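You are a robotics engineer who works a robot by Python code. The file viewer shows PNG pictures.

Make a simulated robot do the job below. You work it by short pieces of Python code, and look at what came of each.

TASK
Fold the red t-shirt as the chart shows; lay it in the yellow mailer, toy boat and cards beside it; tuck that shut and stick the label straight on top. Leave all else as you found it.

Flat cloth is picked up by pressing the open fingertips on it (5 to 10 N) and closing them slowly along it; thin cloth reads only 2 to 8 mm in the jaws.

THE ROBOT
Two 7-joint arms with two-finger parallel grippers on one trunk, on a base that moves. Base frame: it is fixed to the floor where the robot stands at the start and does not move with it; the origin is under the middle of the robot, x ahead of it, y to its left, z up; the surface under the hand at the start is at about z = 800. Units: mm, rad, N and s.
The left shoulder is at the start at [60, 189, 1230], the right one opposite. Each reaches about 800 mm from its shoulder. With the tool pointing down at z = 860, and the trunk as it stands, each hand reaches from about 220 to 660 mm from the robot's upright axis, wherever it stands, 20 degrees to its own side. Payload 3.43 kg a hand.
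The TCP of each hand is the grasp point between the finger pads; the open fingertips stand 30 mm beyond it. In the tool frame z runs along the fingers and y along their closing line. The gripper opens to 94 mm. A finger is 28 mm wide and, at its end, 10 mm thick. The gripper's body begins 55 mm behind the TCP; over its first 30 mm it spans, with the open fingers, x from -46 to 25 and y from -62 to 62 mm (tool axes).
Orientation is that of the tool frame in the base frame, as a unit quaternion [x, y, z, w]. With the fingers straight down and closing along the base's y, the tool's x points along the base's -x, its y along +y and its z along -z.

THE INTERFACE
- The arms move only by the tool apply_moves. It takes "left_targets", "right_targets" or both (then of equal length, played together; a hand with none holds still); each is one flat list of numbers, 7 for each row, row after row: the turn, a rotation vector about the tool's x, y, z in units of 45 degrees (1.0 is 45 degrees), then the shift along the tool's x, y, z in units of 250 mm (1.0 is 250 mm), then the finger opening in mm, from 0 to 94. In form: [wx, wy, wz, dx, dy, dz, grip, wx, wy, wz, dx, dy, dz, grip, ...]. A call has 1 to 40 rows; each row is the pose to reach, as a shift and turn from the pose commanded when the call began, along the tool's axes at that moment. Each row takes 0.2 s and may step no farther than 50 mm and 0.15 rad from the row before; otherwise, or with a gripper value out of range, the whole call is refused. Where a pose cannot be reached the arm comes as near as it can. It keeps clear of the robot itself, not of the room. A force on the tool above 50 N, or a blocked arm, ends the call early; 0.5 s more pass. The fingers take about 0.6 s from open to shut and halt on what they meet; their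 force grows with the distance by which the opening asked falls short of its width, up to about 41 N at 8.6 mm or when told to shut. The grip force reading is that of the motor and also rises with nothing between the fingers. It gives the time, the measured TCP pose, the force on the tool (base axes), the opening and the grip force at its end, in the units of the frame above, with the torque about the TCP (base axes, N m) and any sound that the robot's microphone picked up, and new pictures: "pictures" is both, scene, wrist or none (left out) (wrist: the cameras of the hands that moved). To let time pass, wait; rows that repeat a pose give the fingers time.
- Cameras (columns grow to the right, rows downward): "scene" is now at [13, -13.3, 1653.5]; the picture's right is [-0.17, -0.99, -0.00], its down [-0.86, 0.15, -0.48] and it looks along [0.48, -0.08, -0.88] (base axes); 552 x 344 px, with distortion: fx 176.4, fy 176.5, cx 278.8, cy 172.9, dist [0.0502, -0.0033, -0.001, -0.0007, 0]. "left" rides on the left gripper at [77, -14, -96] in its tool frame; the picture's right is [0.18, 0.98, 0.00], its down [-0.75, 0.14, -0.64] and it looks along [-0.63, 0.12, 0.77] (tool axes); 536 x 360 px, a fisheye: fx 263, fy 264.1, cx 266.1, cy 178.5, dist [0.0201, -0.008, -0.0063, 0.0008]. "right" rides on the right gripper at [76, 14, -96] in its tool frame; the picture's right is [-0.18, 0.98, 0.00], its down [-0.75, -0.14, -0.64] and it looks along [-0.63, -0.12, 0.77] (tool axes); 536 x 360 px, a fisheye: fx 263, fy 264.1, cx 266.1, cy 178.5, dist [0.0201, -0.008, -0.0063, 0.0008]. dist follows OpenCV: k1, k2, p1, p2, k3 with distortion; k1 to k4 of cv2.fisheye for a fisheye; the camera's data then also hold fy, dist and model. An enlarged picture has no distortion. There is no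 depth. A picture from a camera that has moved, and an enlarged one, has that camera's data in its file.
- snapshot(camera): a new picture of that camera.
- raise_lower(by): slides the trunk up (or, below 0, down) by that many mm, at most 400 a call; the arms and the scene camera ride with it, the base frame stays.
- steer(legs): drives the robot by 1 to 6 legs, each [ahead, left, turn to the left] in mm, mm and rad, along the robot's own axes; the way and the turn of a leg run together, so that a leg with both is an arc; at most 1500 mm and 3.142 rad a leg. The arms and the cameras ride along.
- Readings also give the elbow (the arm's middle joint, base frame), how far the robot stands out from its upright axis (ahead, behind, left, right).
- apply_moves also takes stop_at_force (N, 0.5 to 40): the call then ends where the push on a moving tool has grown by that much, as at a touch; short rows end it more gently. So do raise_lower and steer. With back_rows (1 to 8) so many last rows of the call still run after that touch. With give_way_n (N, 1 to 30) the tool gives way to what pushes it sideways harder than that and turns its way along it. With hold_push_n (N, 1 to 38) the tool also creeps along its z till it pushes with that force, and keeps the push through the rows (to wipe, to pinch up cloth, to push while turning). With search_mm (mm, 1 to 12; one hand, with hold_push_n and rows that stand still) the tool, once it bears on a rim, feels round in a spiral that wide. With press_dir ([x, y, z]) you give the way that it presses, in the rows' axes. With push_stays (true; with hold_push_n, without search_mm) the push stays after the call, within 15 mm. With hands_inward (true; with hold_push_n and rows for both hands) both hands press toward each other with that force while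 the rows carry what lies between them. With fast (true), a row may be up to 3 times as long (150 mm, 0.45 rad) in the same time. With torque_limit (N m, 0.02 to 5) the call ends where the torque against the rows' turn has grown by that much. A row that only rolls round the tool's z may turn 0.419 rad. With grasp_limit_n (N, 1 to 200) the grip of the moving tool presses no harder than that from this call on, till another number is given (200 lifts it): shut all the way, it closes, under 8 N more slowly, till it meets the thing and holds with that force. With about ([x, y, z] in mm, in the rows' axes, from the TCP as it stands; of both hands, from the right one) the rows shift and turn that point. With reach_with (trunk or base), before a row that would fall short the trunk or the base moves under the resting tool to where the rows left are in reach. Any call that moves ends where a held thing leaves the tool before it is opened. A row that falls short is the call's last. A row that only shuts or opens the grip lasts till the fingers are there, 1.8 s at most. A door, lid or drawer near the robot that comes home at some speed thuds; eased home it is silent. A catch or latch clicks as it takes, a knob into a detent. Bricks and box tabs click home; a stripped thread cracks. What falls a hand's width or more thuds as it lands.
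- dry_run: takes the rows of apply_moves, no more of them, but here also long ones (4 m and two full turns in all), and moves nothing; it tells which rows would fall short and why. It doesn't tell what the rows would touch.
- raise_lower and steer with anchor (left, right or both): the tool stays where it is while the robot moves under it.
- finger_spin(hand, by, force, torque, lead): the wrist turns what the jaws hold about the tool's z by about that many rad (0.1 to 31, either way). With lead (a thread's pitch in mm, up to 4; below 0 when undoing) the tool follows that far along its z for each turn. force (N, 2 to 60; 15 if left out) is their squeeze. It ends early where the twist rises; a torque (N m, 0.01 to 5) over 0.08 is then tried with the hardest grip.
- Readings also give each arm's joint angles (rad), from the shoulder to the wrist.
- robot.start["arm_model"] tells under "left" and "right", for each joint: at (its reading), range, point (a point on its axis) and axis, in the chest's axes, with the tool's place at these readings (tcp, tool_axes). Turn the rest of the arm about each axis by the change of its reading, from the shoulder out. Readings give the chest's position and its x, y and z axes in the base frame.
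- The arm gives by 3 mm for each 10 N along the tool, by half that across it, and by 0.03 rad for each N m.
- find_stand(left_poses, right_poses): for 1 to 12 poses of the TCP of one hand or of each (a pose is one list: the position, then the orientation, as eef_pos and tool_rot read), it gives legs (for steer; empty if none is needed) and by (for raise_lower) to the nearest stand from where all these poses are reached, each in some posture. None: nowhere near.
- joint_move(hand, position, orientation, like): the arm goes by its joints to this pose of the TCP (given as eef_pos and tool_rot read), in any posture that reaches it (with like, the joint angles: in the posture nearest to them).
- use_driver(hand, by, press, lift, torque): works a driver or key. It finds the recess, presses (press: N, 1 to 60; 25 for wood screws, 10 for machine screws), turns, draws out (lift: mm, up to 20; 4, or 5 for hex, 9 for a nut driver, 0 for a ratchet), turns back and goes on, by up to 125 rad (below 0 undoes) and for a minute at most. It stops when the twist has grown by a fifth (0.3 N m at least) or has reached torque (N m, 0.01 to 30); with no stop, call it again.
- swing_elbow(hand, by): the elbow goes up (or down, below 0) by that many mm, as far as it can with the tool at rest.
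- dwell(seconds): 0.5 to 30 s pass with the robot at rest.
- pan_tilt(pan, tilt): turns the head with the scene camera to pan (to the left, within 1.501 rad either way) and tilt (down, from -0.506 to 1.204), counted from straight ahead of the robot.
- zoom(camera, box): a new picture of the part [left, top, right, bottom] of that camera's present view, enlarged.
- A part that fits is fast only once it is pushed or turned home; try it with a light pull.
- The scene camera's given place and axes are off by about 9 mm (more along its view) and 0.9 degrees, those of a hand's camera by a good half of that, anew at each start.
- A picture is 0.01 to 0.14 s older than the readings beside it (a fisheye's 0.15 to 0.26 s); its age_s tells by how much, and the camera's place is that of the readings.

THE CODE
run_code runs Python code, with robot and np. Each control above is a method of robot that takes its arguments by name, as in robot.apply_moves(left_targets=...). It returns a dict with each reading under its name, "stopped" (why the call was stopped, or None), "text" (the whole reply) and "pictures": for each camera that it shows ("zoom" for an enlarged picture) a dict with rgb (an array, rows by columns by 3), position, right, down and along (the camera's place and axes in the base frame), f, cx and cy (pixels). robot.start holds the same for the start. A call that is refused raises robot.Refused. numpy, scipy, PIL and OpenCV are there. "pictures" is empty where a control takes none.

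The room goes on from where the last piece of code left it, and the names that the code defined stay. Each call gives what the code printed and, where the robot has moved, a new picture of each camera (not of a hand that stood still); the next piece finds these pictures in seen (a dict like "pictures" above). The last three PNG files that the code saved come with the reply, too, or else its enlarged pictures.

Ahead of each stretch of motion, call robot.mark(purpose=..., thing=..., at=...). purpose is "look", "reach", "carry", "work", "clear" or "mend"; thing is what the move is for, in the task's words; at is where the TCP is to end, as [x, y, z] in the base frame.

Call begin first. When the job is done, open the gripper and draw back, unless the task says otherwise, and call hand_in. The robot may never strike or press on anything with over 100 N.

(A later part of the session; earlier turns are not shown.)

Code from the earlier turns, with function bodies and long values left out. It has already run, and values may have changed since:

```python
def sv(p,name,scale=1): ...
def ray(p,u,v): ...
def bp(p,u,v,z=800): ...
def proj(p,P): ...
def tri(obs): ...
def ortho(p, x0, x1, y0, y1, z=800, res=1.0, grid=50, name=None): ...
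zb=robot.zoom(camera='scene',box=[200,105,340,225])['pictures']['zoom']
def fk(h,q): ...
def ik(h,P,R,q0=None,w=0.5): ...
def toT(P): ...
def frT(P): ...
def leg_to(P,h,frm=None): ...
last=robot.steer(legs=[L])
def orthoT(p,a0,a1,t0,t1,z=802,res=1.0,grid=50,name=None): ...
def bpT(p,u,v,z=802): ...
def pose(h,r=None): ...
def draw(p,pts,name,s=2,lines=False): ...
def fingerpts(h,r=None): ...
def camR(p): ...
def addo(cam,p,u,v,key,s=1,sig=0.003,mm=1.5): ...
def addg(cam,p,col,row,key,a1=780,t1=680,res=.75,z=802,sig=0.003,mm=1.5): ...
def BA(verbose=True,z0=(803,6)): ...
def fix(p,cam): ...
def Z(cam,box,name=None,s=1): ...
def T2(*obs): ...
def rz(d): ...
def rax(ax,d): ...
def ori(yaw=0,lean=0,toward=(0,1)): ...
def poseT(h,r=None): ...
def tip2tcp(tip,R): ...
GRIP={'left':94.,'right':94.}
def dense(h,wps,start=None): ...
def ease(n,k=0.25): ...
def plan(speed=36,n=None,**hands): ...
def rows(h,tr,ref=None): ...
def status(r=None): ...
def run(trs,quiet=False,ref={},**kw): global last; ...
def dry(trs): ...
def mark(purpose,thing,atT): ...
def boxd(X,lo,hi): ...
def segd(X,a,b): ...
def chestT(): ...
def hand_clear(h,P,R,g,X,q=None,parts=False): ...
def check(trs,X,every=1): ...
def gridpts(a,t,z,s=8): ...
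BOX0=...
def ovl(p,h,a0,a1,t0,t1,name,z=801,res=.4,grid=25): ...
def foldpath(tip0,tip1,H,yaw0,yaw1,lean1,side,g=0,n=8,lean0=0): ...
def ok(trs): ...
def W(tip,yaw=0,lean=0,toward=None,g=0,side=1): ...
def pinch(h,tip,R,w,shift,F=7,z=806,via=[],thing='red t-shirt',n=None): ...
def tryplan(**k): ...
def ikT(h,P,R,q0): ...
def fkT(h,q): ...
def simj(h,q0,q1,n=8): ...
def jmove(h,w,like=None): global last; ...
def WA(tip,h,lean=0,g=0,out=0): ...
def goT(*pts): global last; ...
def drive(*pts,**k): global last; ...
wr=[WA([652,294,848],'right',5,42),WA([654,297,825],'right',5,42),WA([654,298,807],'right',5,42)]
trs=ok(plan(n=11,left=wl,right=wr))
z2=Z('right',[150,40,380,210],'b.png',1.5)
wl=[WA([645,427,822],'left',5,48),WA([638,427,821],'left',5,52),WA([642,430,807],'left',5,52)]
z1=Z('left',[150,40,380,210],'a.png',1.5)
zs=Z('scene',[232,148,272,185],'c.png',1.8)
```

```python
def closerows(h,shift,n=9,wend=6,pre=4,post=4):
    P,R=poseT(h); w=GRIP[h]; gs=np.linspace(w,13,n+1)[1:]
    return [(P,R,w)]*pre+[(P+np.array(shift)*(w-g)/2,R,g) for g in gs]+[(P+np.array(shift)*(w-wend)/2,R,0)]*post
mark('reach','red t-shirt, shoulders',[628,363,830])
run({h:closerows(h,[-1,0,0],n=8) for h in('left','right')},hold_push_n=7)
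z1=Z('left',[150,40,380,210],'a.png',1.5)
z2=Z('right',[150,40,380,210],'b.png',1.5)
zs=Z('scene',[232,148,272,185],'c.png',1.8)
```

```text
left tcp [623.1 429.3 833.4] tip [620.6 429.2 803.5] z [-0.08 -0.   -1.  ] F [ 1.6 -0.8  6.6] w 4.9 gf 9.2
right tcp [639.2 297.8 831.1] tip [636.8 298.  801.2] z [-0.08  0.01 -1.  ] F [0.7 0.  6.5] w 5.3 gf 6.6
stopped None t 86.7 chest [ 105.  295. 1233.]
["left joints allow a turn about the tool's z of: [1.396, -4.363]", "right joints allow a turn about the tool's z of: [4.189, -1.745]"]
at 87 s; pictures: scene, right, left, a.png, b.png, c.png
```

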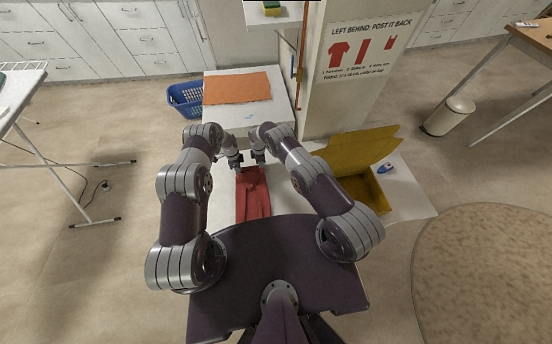

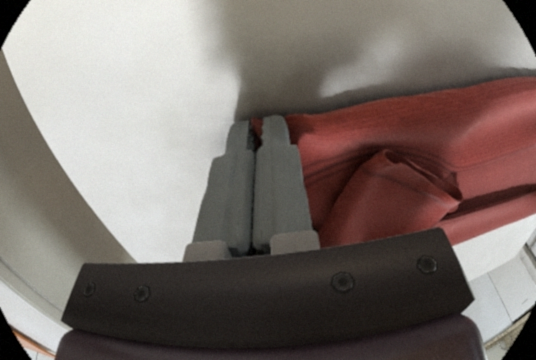

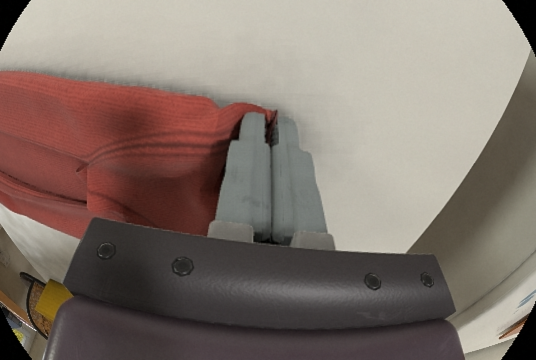

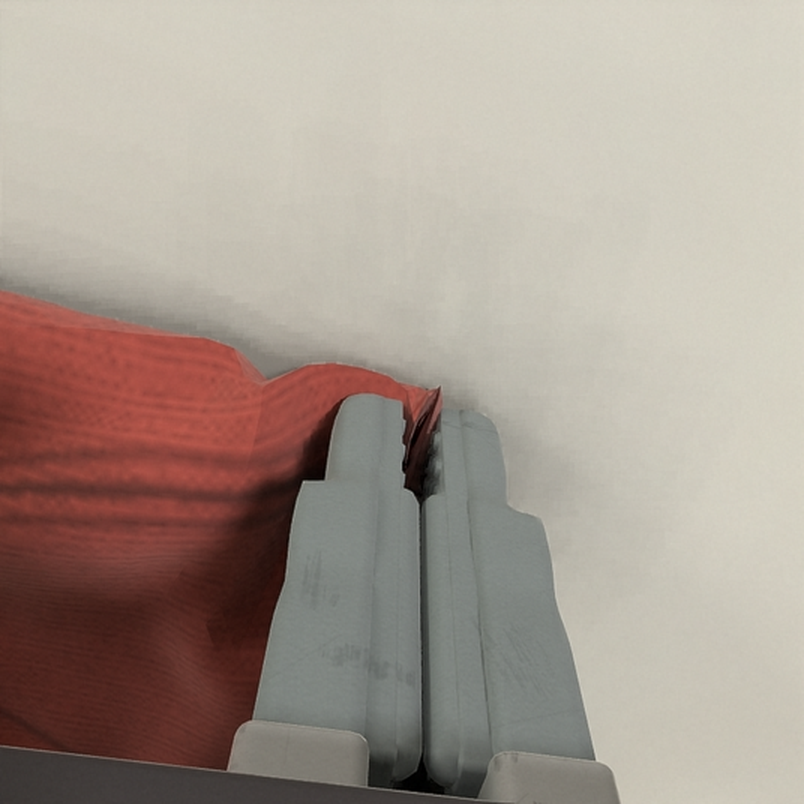

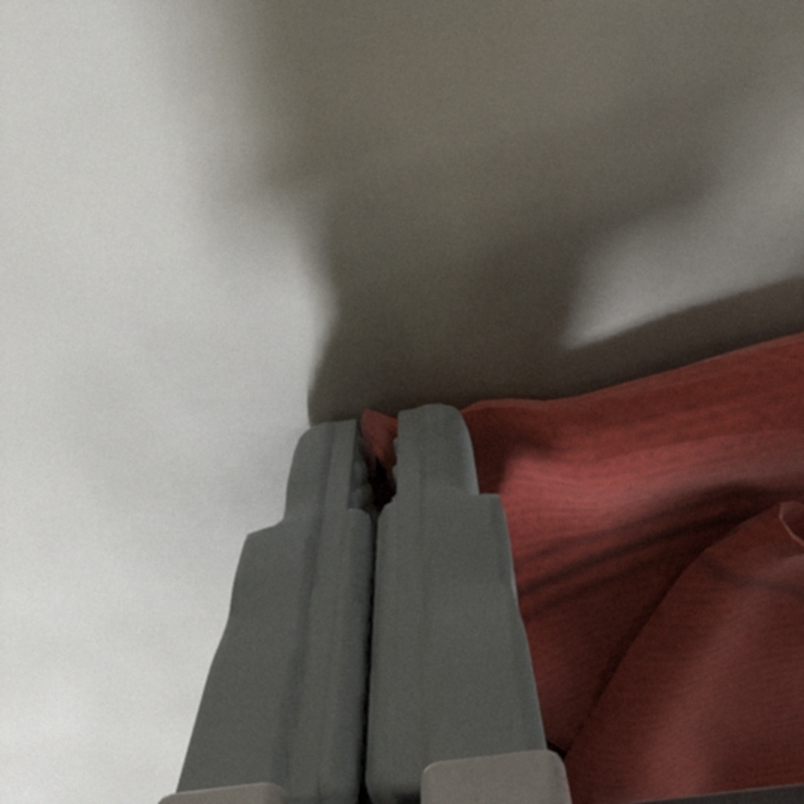

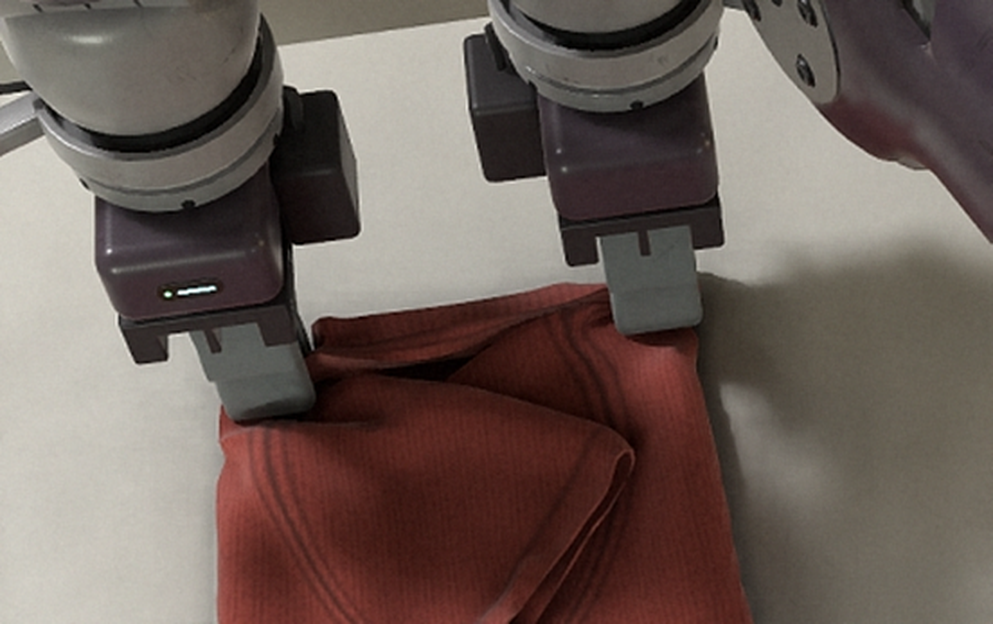

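```python
def both(pts,dR=(13,-132,0)):
    return dict(left=[WA(p[:3],'left',p[3],p[4] if len(p)>4 else 0) for p in pts],right=[WA(np.array(p[:3])+dR,'right',p[3],p[4] if len(p)>4 else 0) for p in pts])
# reach test of the end pose, as seen from the later stand
tryplan(**both([(560,430,897,-12),(332+160,430,832,-35)],dR=(-8,-132,0)))
trs=ok(plan(n=10,**both([(612,430,830,3),(590,430,872,-4),(560,430,897,-12)],dR=(11,-132,0))))
mark('work','red t-shirt, halving fold',[400,364,925])
run(trs)
z1=Z('left',[0,0,380,240],'a.png',1.5)
z2=Z('right',[150,0,536,240],'b.png',1.5)
zs=Z('scene',[215,140,300,225],'c.png',1.8)
```

```text
10 left hand would fall short: row 7 (row 7: joint 3 at its end (1 is at the shoulder); short by 9.0 mm and 0.035 rad; another posture of the arm reaches the last pose; with reach_with the robot looks for a place from which the rows are in reach)
left tcp [552.  430.1 923.3] tip [558.1 430.1 893.9] z [ 0.2  -0.   -0.98] F [ 0.3 -0.4 -0.2] w 3.8 gf 4.9
right tcp [564.  298.3 923.3] tip [570.  298.2 893.9] z [ 0.2  -0.   -0.98] F [-0.2  0.7  0. ] w 5.3 gf 5.4
stopped None t 89.3 chest [ 104.  296. 1233.]
["left joints allow a turn about the tool's z of: [4.189, -4.189]", "right joints allow a turn about the tool's z of: [3.84, -2.443]"]
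at 89 s; pictures: scene, right, left, a.png, b.png, c.png
```

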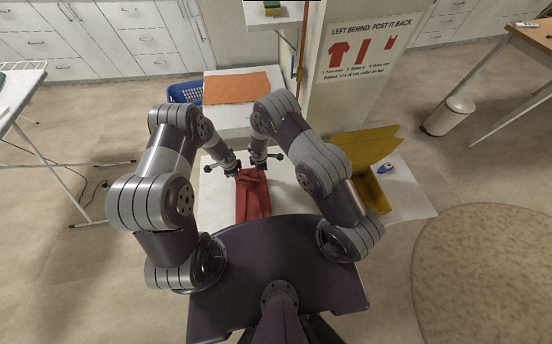

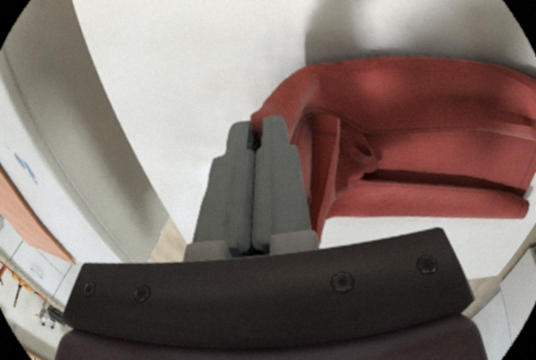

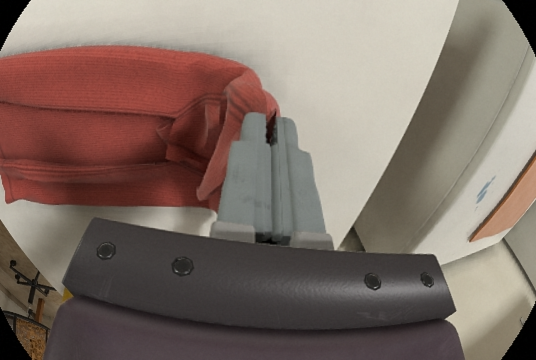

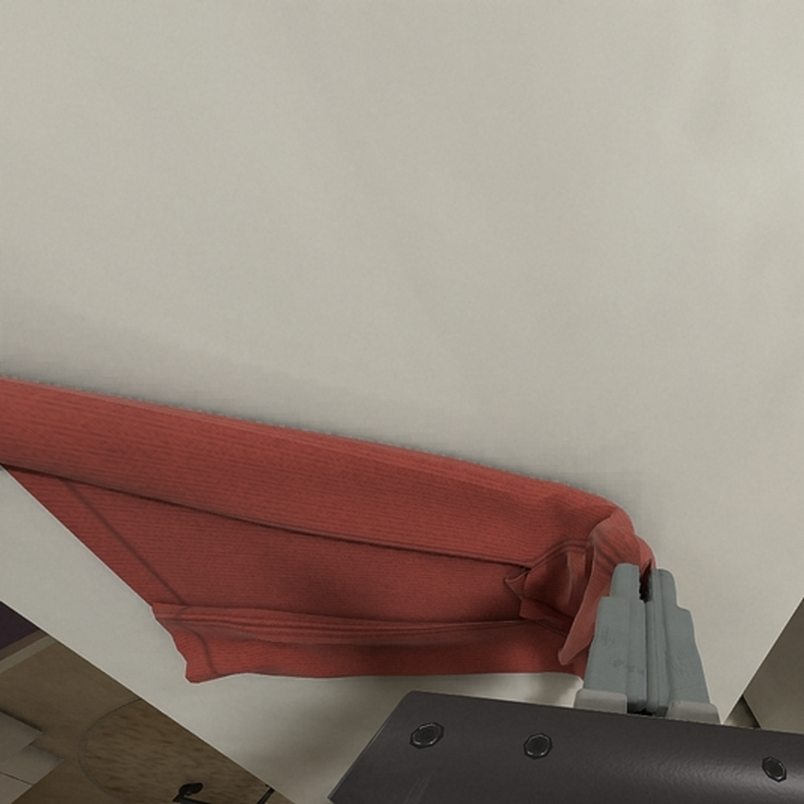

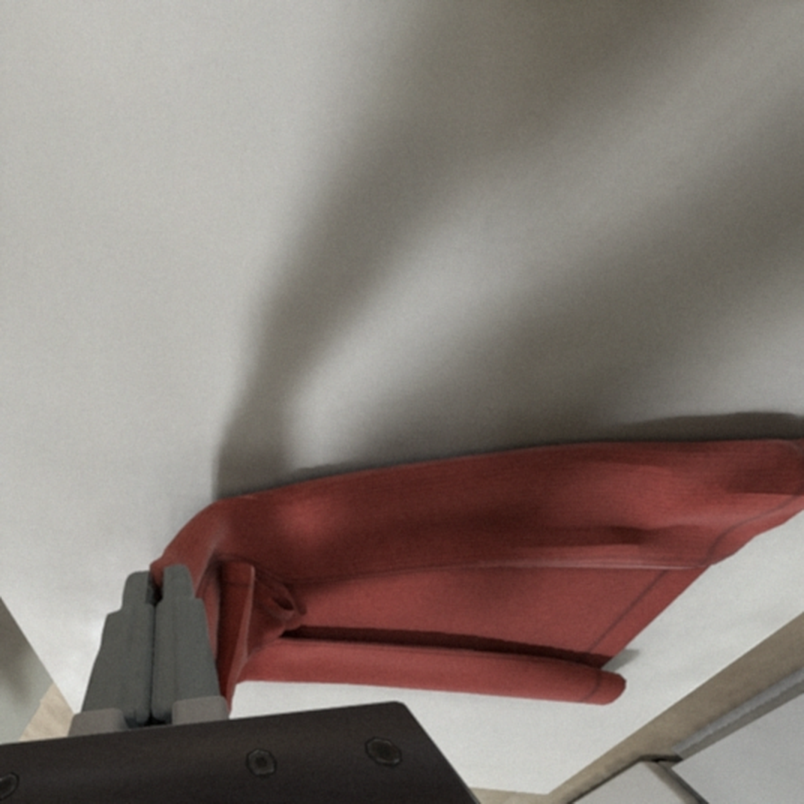

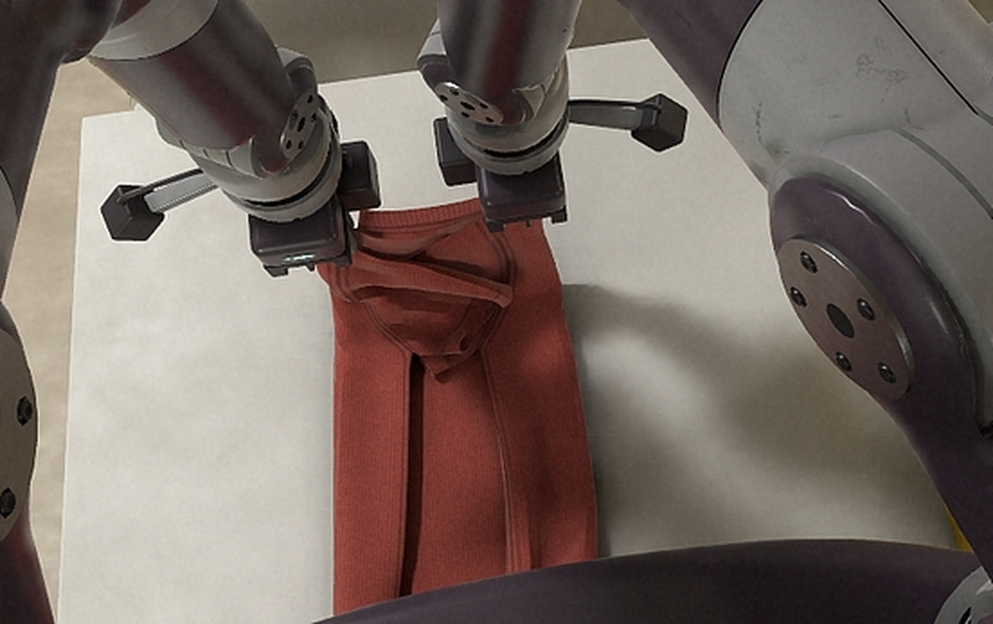

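```python
print(last['left_joint angles'],last['right_joint angles'])
for ln in(-30,-36):
    tryplan(**both([(355+175,430,866,ln*.7),(332+175,430,832,ln)],dR=(-8,-132,0)))
```

```text
[-0.148, 0.513, 0.82, 1.527, -0.38, 0.082, -1.037] [-0.497, 0.92, 0.195, 1.682, -0.545, 0.19, -0.557]
4 every row is in reach
5 every row is in reach
at 89 s; pictures: scene
```

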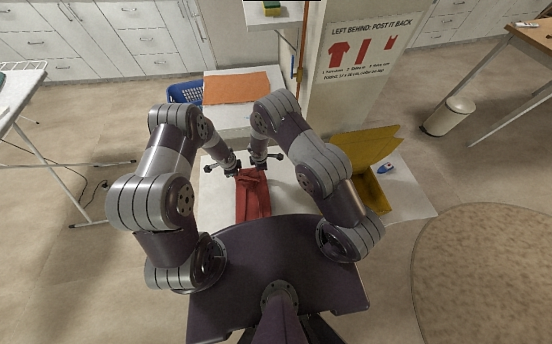

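```python
mark('work','red t-shirt, halving fold',[385,364,923])
drive((104.5-175,297+1.5,-.009))
z1=Z('left',[100,0,536,240],'a.png',1.5)
z2=Z('right',[0,0,400,240],'b.png',1.5)
zs=Z('scene',[215,125,300,210],'c.png',1.8)
```

```text
left tcp [379.8 432.8 923.3] tip [385.9 432.8 893.9] z [ 0.2   0.   -0.98] F [ 0.2 -0.4  0. ] w 3.8 gf 4.7
right tcp [392.7 300.4 923.4] tip [398.8 300.3 894. ] z [ 0.2  -0.   -0.98] F [-0.5  0.8  0. ] w 5.3 gf 5.2
stopped None t 91.5 chest [ -67.  297. 1233.]
base [-70.  295.4   0. ] 0.0
at 92 s; pictures: scene, right, left, a.png, b.png, c.png
```

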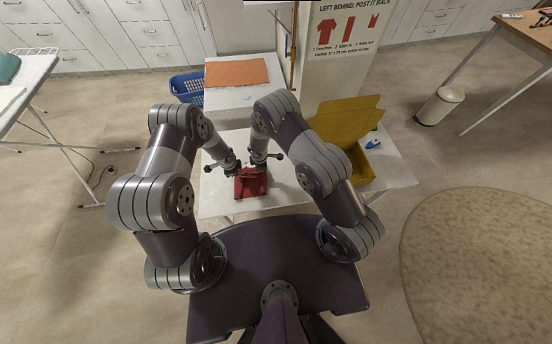

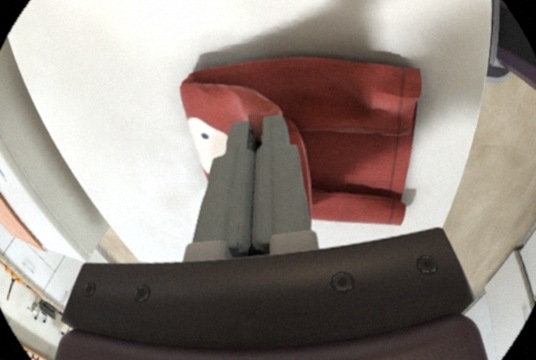

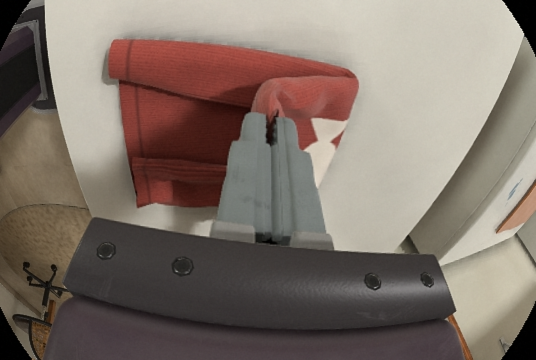

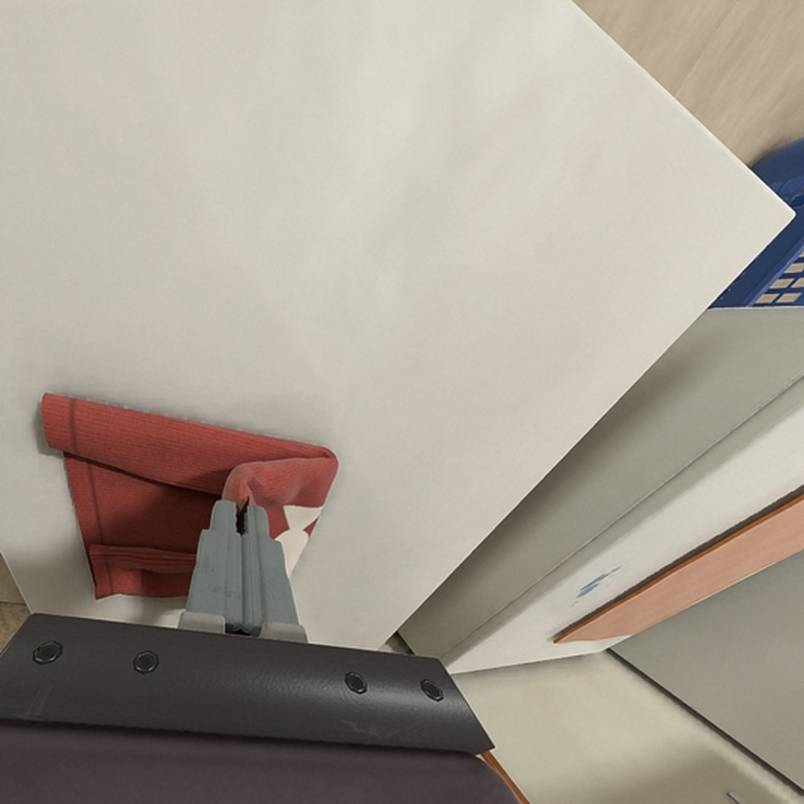

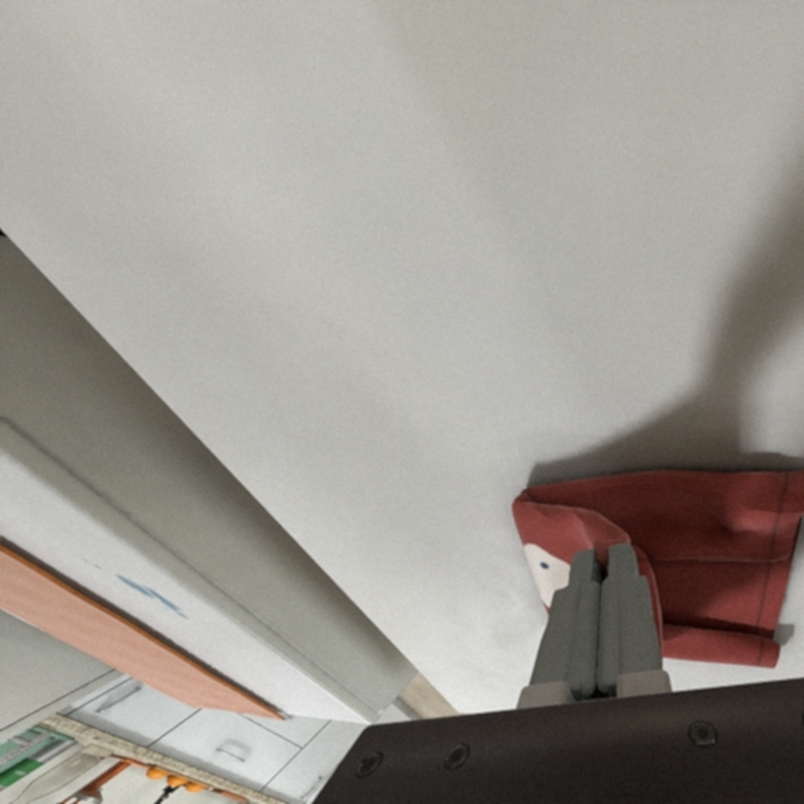

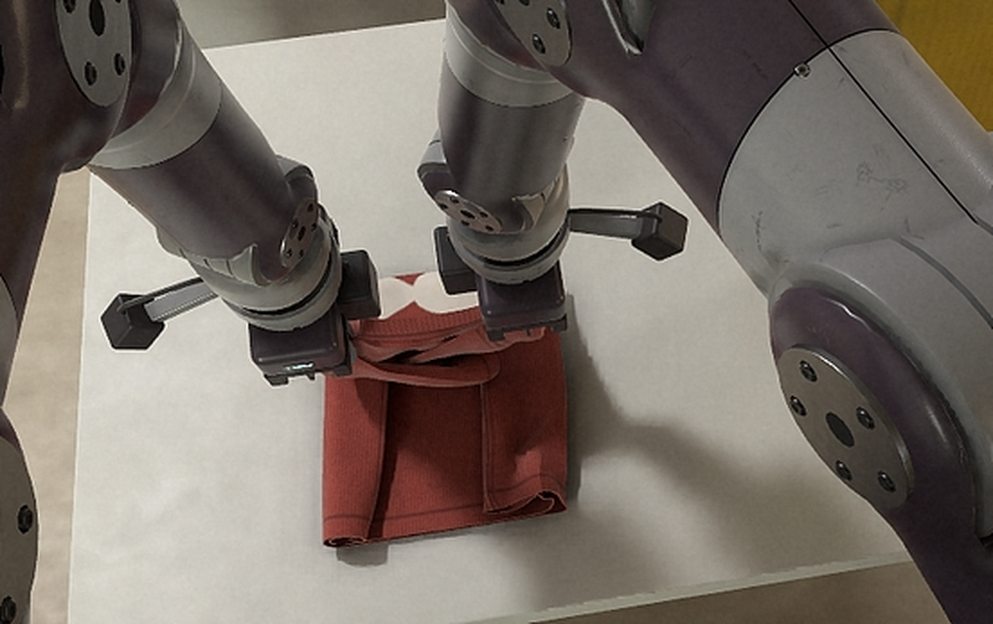

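```python
z1=Z('left',[90,20,380,220]); z2=Z('right',[160,30,440,240])
ovl(z1,'left',240,520,250,500,'a.png',z=806,res=.35)
ovl(z2,'right',240,520,250,500,'b.png',z=806,res=.35)
orthoT(zs,240,520,250,500,z=806,res=.35,grid=25,name='c.png')
```

```text
at 92 s; pictures: a.png, b.png, c.png
```

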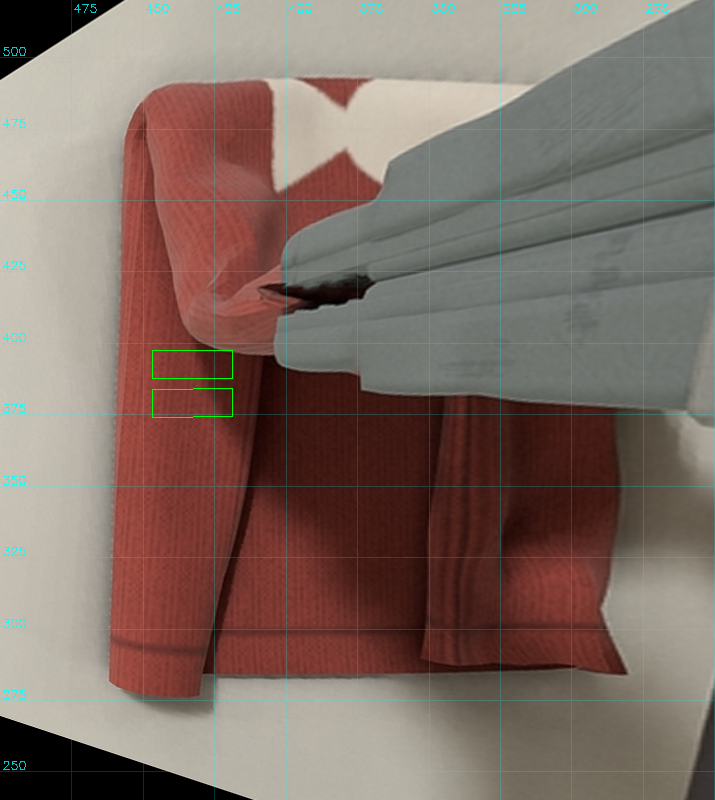

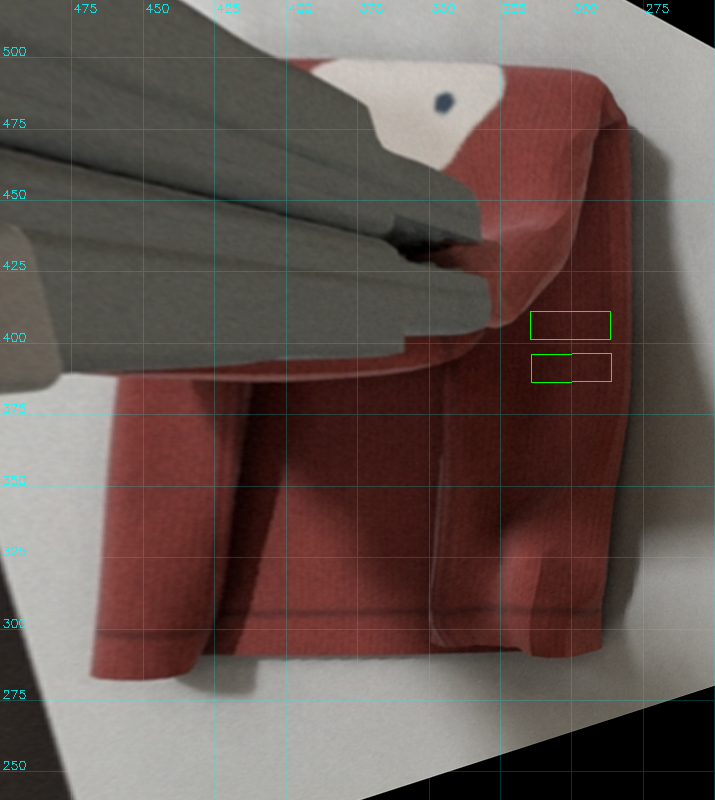

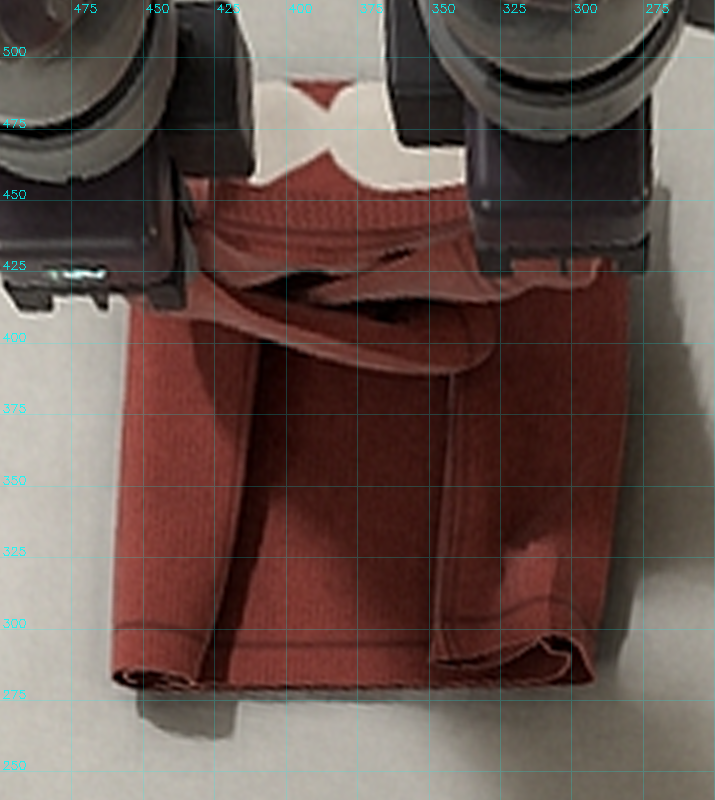

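```python
trs=ok(plan(n=10,left=[WA([360,434,868],'left',-25),WA([342,435,830],'left',-38)],right=[WA([360,301,868],'right',-25),WA([335,301,828],'right',-38)]))
mark('work','red t-shirt, halving fold',[320,368,853])
run(trs)
z1=Z('left',[130,20,450,230],'a.png',1.5); z2=Z('right',[90,20,410,230],'b.png',1.5)
print(last['left_joint angles'],last['right_joint angles'])
ovl(z1,'left',240,520,250,500,'c.png',z=812,res=.35)
```

```text
left tcp [323.3 432.2 853.8] tip [341.7 432.5 830.1] z [ 0.61  0.01 -0.79] F [-0.1 -0.2 -0.2] w 3.8 gf 4.6
right tcp [316.3 301.1 851.7] tip [334.7 301.1 828. ] z [ 0.61 -0.   -0.79] F [-0.2  0.1  0.2] w 4.9 gf 5.4
stopped None t 95.5 chest [ -68.  297. 1230.]
["left joints allow a turn about the tool's z of: [0.0, 0.0]", "right joints allow a turn about the tool's z of: [1.745, -4.712]"]
[-0.262, 0.298, 1.681, 1.166, -2.861, 0.667, 1.557] [-0.773, 0.62, 1.22, 1.276, -2.344, 0.642, 1.539]
at 96 s; pictures: scene, right, left, a.png, b.png, c.png
```

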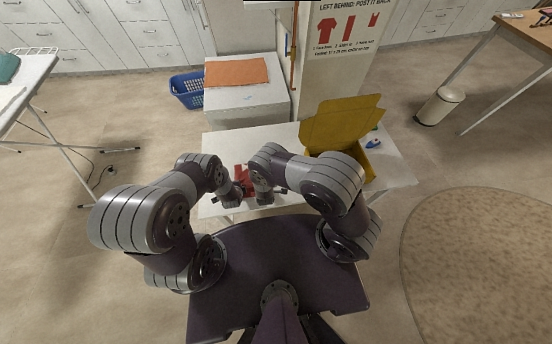

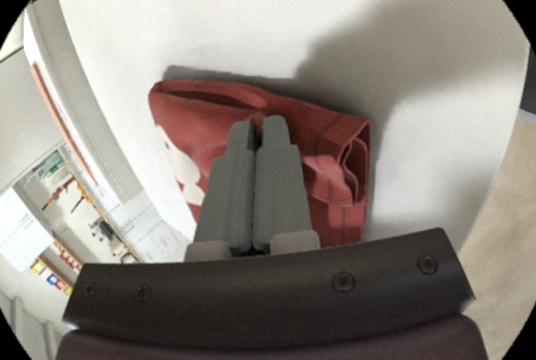

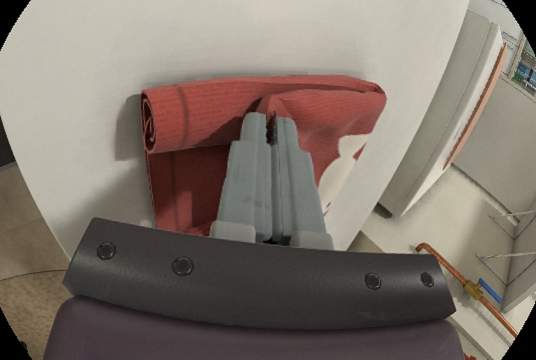

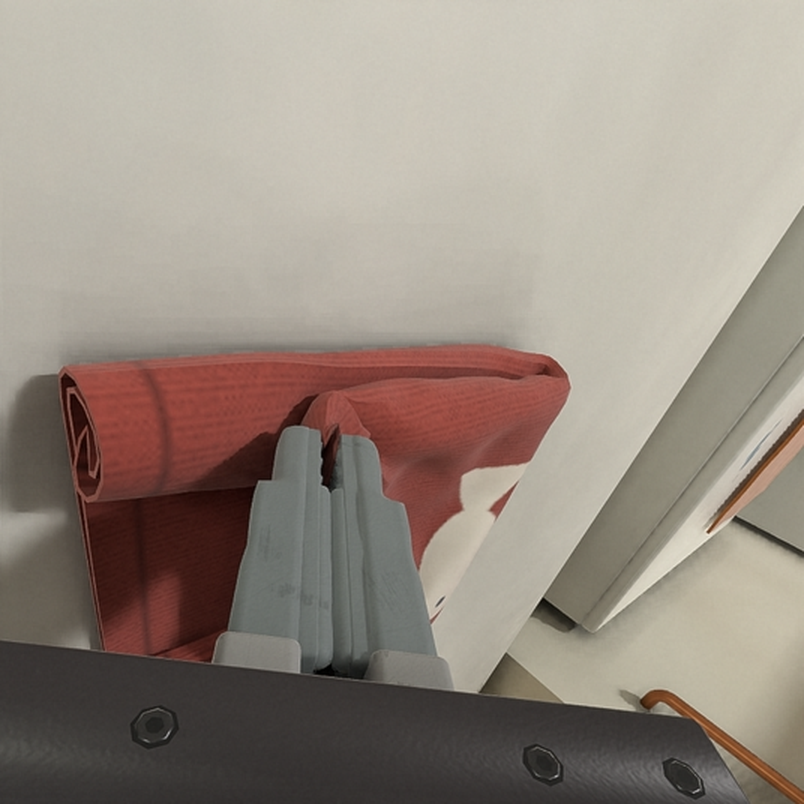

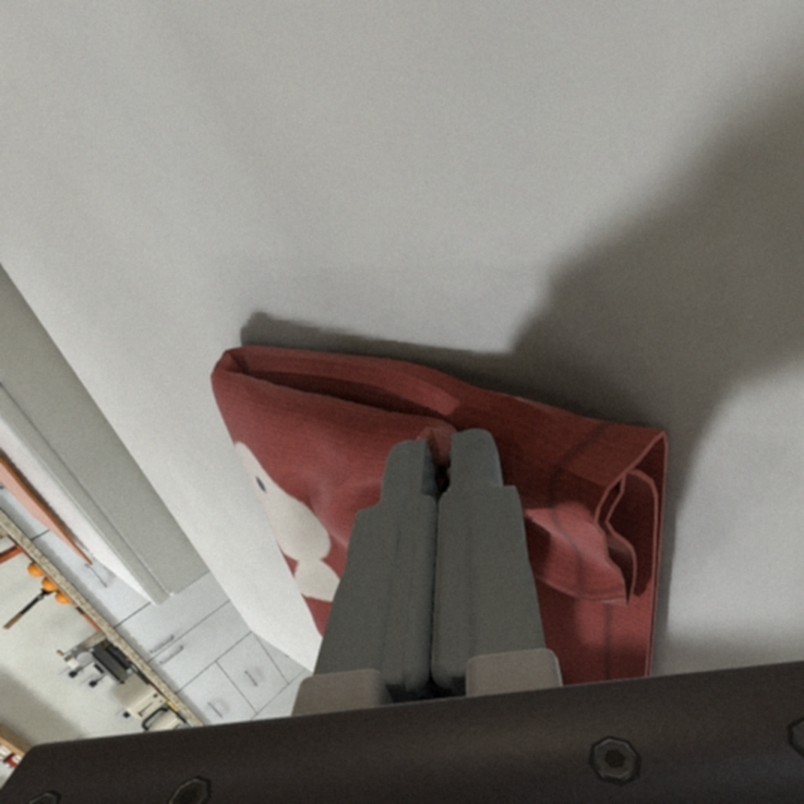

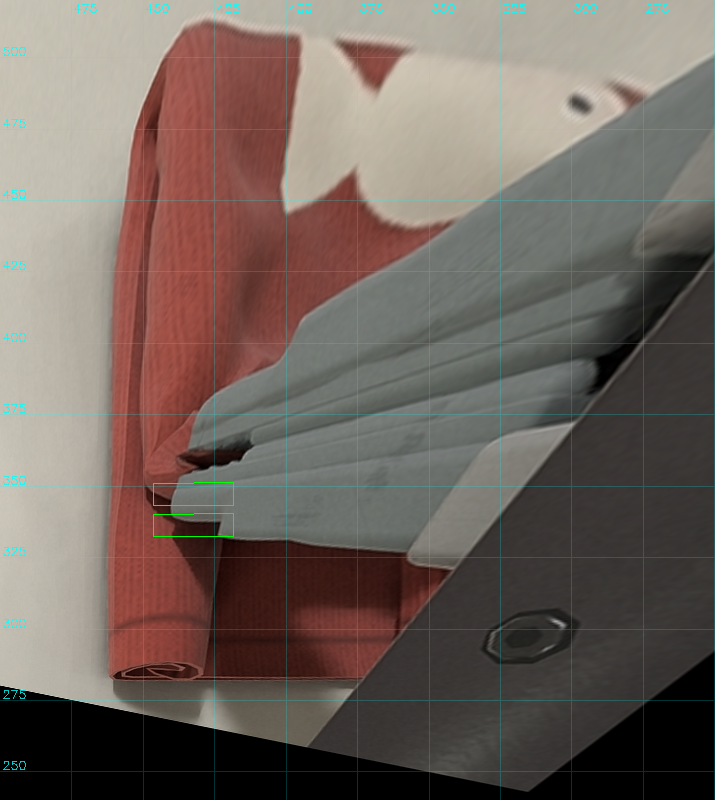

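```python
print('eye',T2((z1,438,603,1.5),(z2,261,484,1.5)))
print('waist',T2((z1,462,511,1.5),(z2,298,562,1.5)))
for z in(805,815,825): print(z,bpT(z1,568/1.5,375/1.5,z).round(0),bpT(z1,545/1.5,356/1.5,z).round(0),bpT(z2,213/1.5,370/1.5,z).round(0),bpT(z2,232/1.5,349/1.5,z).round(0))
print('shadow',bpT(z2,245/1.5,320/1.5,799).round(0))
zs=Z('scene',[225,155,285,210],'c.png',1.8)
```

```text
eye (array([447., 329., 828.]), [0.2, 0.2])
waist (array([454., 380., 821.]), [5.1, 5.1])
805 [518. 438. 805.] [486. 450. 805.] [494. 292. 805.] [467. 281. 805.]
815 [494. 444. 815.] [465. 455. 815.] [471. 286. 815.] [447. 276. 815.]
825 [471. 450. 825.] [445. 460. 825.] [448. 280. 825.] [427. 271. 825.]
shadow [458. 271. 799.]
at 96 s; pictures: c.png
```

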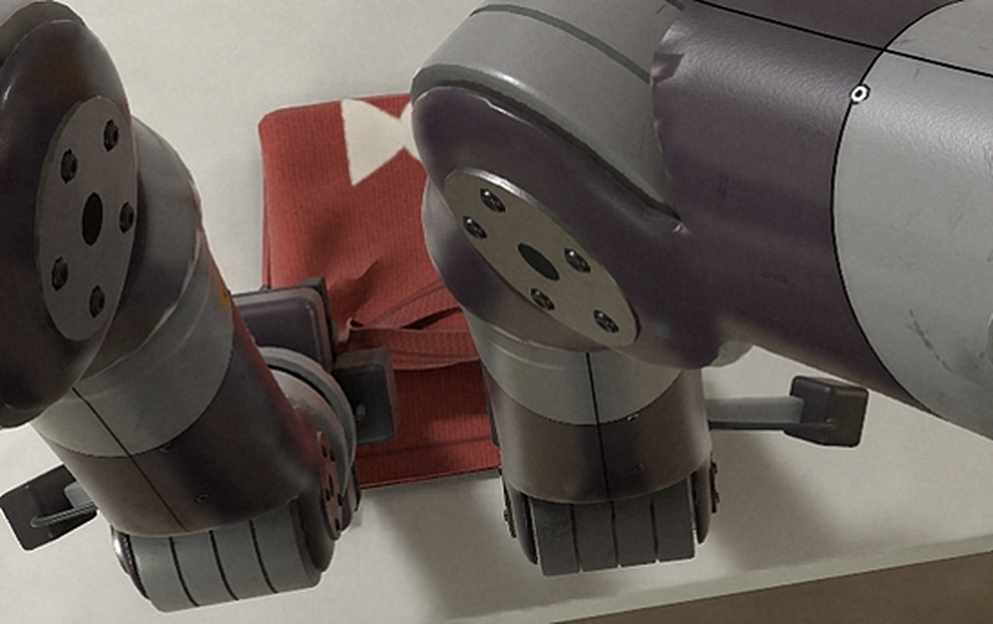

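```python
print(bpT(zs,290/1.8,107/1.8,818).round(0),bpT(zs,420/1.8,483/1.8,802).round(0))
rel=dict(left=[WA([339,433,835],'left',-35,18),WA([312,436,843],'left',-28,18)],right=[WA([332,301,833],'right',-35,18),WA([305,299,841],'right',-28,18)])
t1=tryplan(n=7,**rel)
def WS(tip,h,out=0,g=0,back=0):
    "closing along t, camera toward the robot; wrist leans outward by out"
    s=1 if h=='left' else -1
    R=ori(0,out,(0,s))
    if back: R=rax([0,1,0],-back)@R
    return (tip2tcp(tip,R),R,g)
full=dict(left=rel['left']+[WA([320,450,880],'left',-15,25),W([370,500,900],-45,0,g=45),WS([375,480,890],'left',8,60)],right=rel['right']+[WA([315,285,880],'right',-15,25),W([370,235,900],45,0,g=45),WS([375,260,890],'right',8,60)])
t2=tryplan(**full)
```

```text
[476. 435. 818.] [279. 389. 802.]
7 left hand would fall short: row 1, 2, 3, 4, 5, 6, 7 (row 1: joint 3, 5 at its end (1 is at the shoulder); short by 3.0 mm and 0.017 rad; another posture of the arm reaches the last pose; with reach_with the robot looks for a place from which the rows are in reach)
24 left hand would fall short: row 1, 2, 3, 4 (row 1: joint 3, 5 at its end (1 is at the shoulder); short by 4.0 mm and 0.035 rad; another posture of the arm reaches the last pose; with reach_with the robot looks for a place from which the rows are in reach)
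at 96 s; pictures: scene
```

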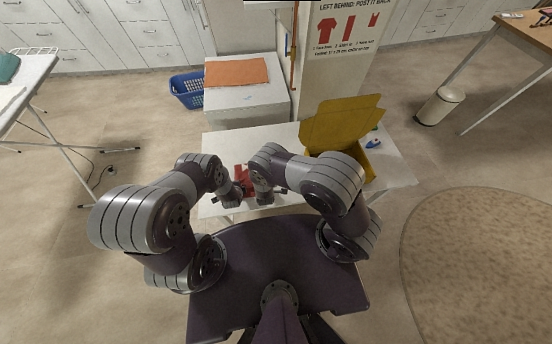

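```python
for o in(-2,-4):
    rel=dict(left=[WA([340,433,835],'left',-35,18,out=o),WA([312,436,843],'left',-27,18,out=o)],right=[WA([333,301,833],'right',-35,18,out=-o),WA([305,299,841],'right',-27,18,out=-o)])
    t1=tryplan(n=7,**rel)
    full=dict(left=rel['left']+[WA([320,450,880],'left',-13,25,out=o),W([370,500,900],-45,0,g=45),WS([375,480,890],'left',8,60)],right=rel['right']+[WA([315,285,880],'right',-13,25),W([370,235,900],45,0,g=45),WS([375,260,890],'right',8,60)])
    t2=tryplan(**full)
```

```text
7 every row is in reach
24 every row is in reach
7 every row is in reach
24 every row is in reach
at 96 s; pictures: scene
```

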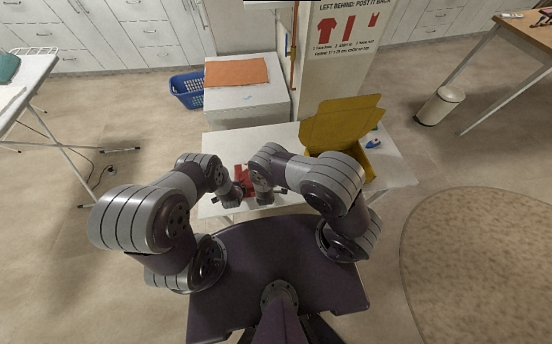

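```python
o=-2
rel=dict(left=[WA([340,433,835],'left',-35,18,out=o),WA([312,436,843],'left',-27,18,out=o)],right=[WA([333,301,833],'right',-35,18,out=-o),WA([305,299,841],'right',-27,18,out=-o)])
mark('clear','red t-shirt, collar',[300,368,868])
run(ok(plan(n=7,**rel)),quiet=True)
trs=ok(plan(left=[WA([320,450,880],'left',-13,25,out=o),W([368,490,895],-45,0,g=45),WS([378,480,890],'left',8,60)],right=[WA([315,285,880],'right',-13,25),W([368,245,895],45,0,g=45),WS([378,260,890],'right',8,60)]))
check(trs,BOX0,4)
mark('reach','folded red t-shirt, both sides',[378,370,920])
run(trs); print(last['left_joint angles'],last['right_joint angles'])
zs=Z('scene',[225,155,285,210],'a.png',1.8)
orthoT(zs,240,520,250,500,z=815,res=.35,grid=25,name='b.png')
z1=Z('left',[0,0,330,230],'c.png',1.5)
```

```text
left [(332, 'body'), (350, 'body'), (346, 'body'), (340, 'body'), (344, 'body')] q [ 0.07  1.05 -0.09  1.93  0.44  0.3  -0.56]
right [(171, 'cam'), (170, 'body'), (141, 'body'), (122, 'body'), (112, 'body')] q [-0.3   1.01  0.02  1.79  0.41  0.32 -0.16]
left tcp [378.4 483.6 920.2] tip [378.3 479.4 890.5] z [-0.   -0.14 -0.99] F [ 0.1 -0.2  0. ] w 60.8 gf 0.1
right tcp [377.9 256.7 919.7] tip [378.  260.8 890. ] z [ 0.    0.14 -0.99] F [-0.6  0.2  0.2] w 58.9 gf 0.0
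stopped None t 104.3 chest [ -66.  297. 1230.]
["left joints allow a turn about the tool's z of: [2.618, -3.491]", "right joints allow a turn about the tool's z of: [3.142, -2.793]"]
[0.072, 0.85, 0.262, 1.742, 0.44, 0.33, -0.494] [-0.307, 1.091, -0.169, 1.913, 0.469, 0.29, -0.15]
at 104 s; pictures: scene, right, left, a.png, b.png, c.png
```

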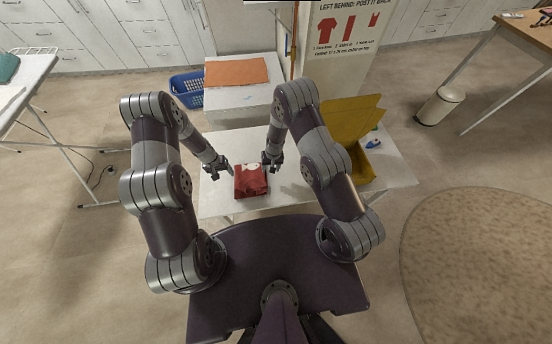

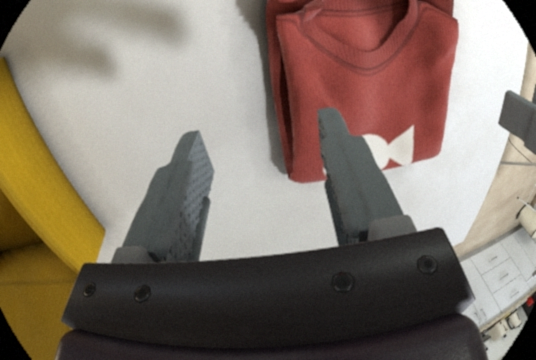

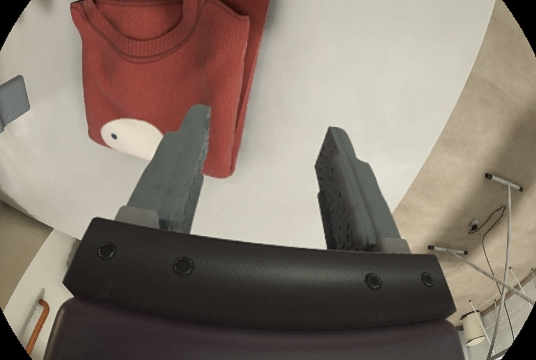

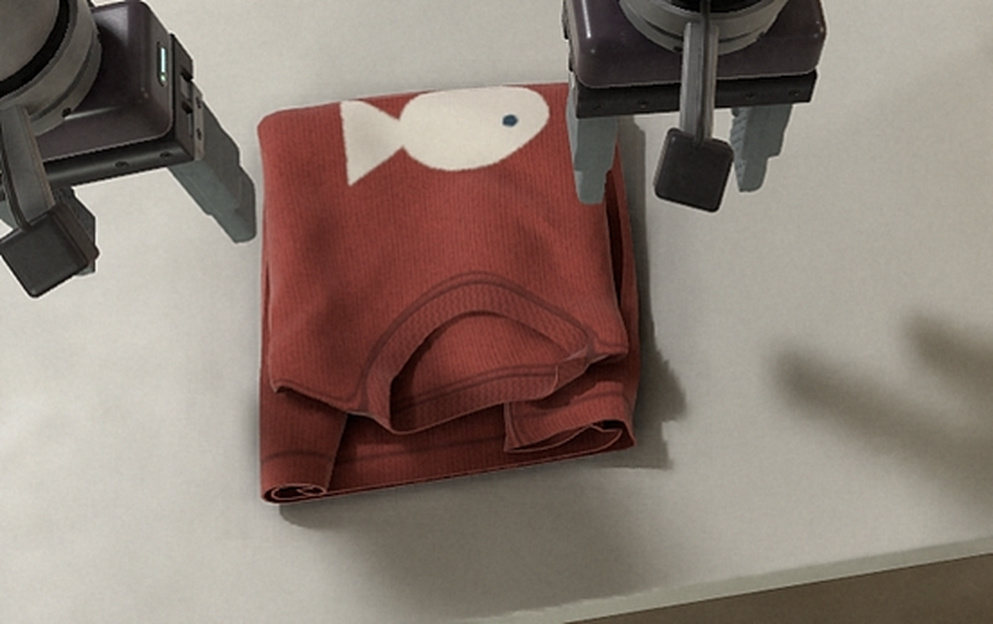

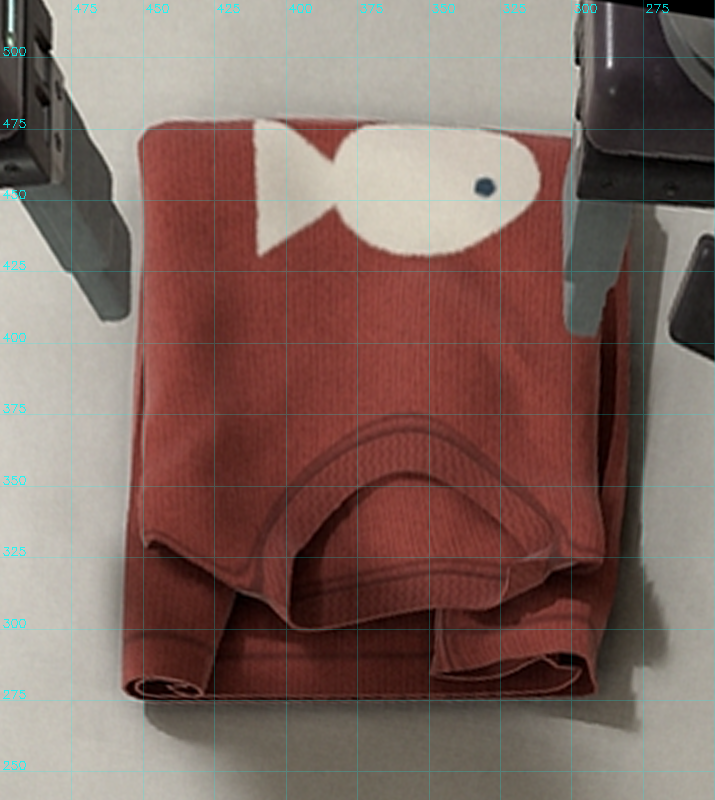

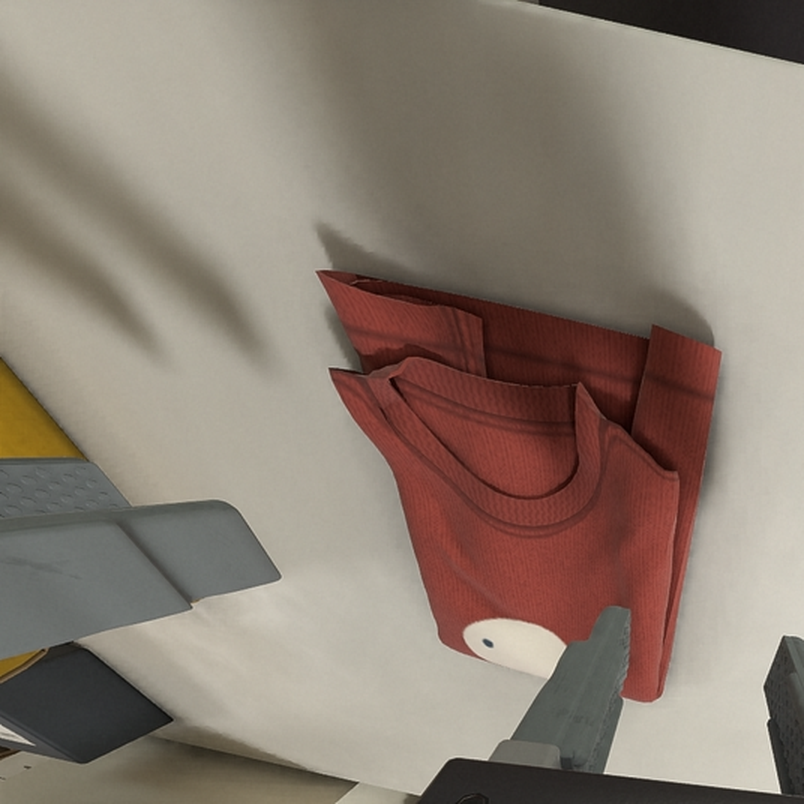

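```python
zbx=Z('scene',[295,90,420,200],'a.png',2)
zbf=fix(zb,'scene')
ortho_=orthoT(zbf,200,800,-520,120,z=805,res=.8,name='b.png')
z5=Z('scene',[355,120,395,160],'c.png',2)
```

```text
at 104 s; pictures: a.png, b.png, c.png
```

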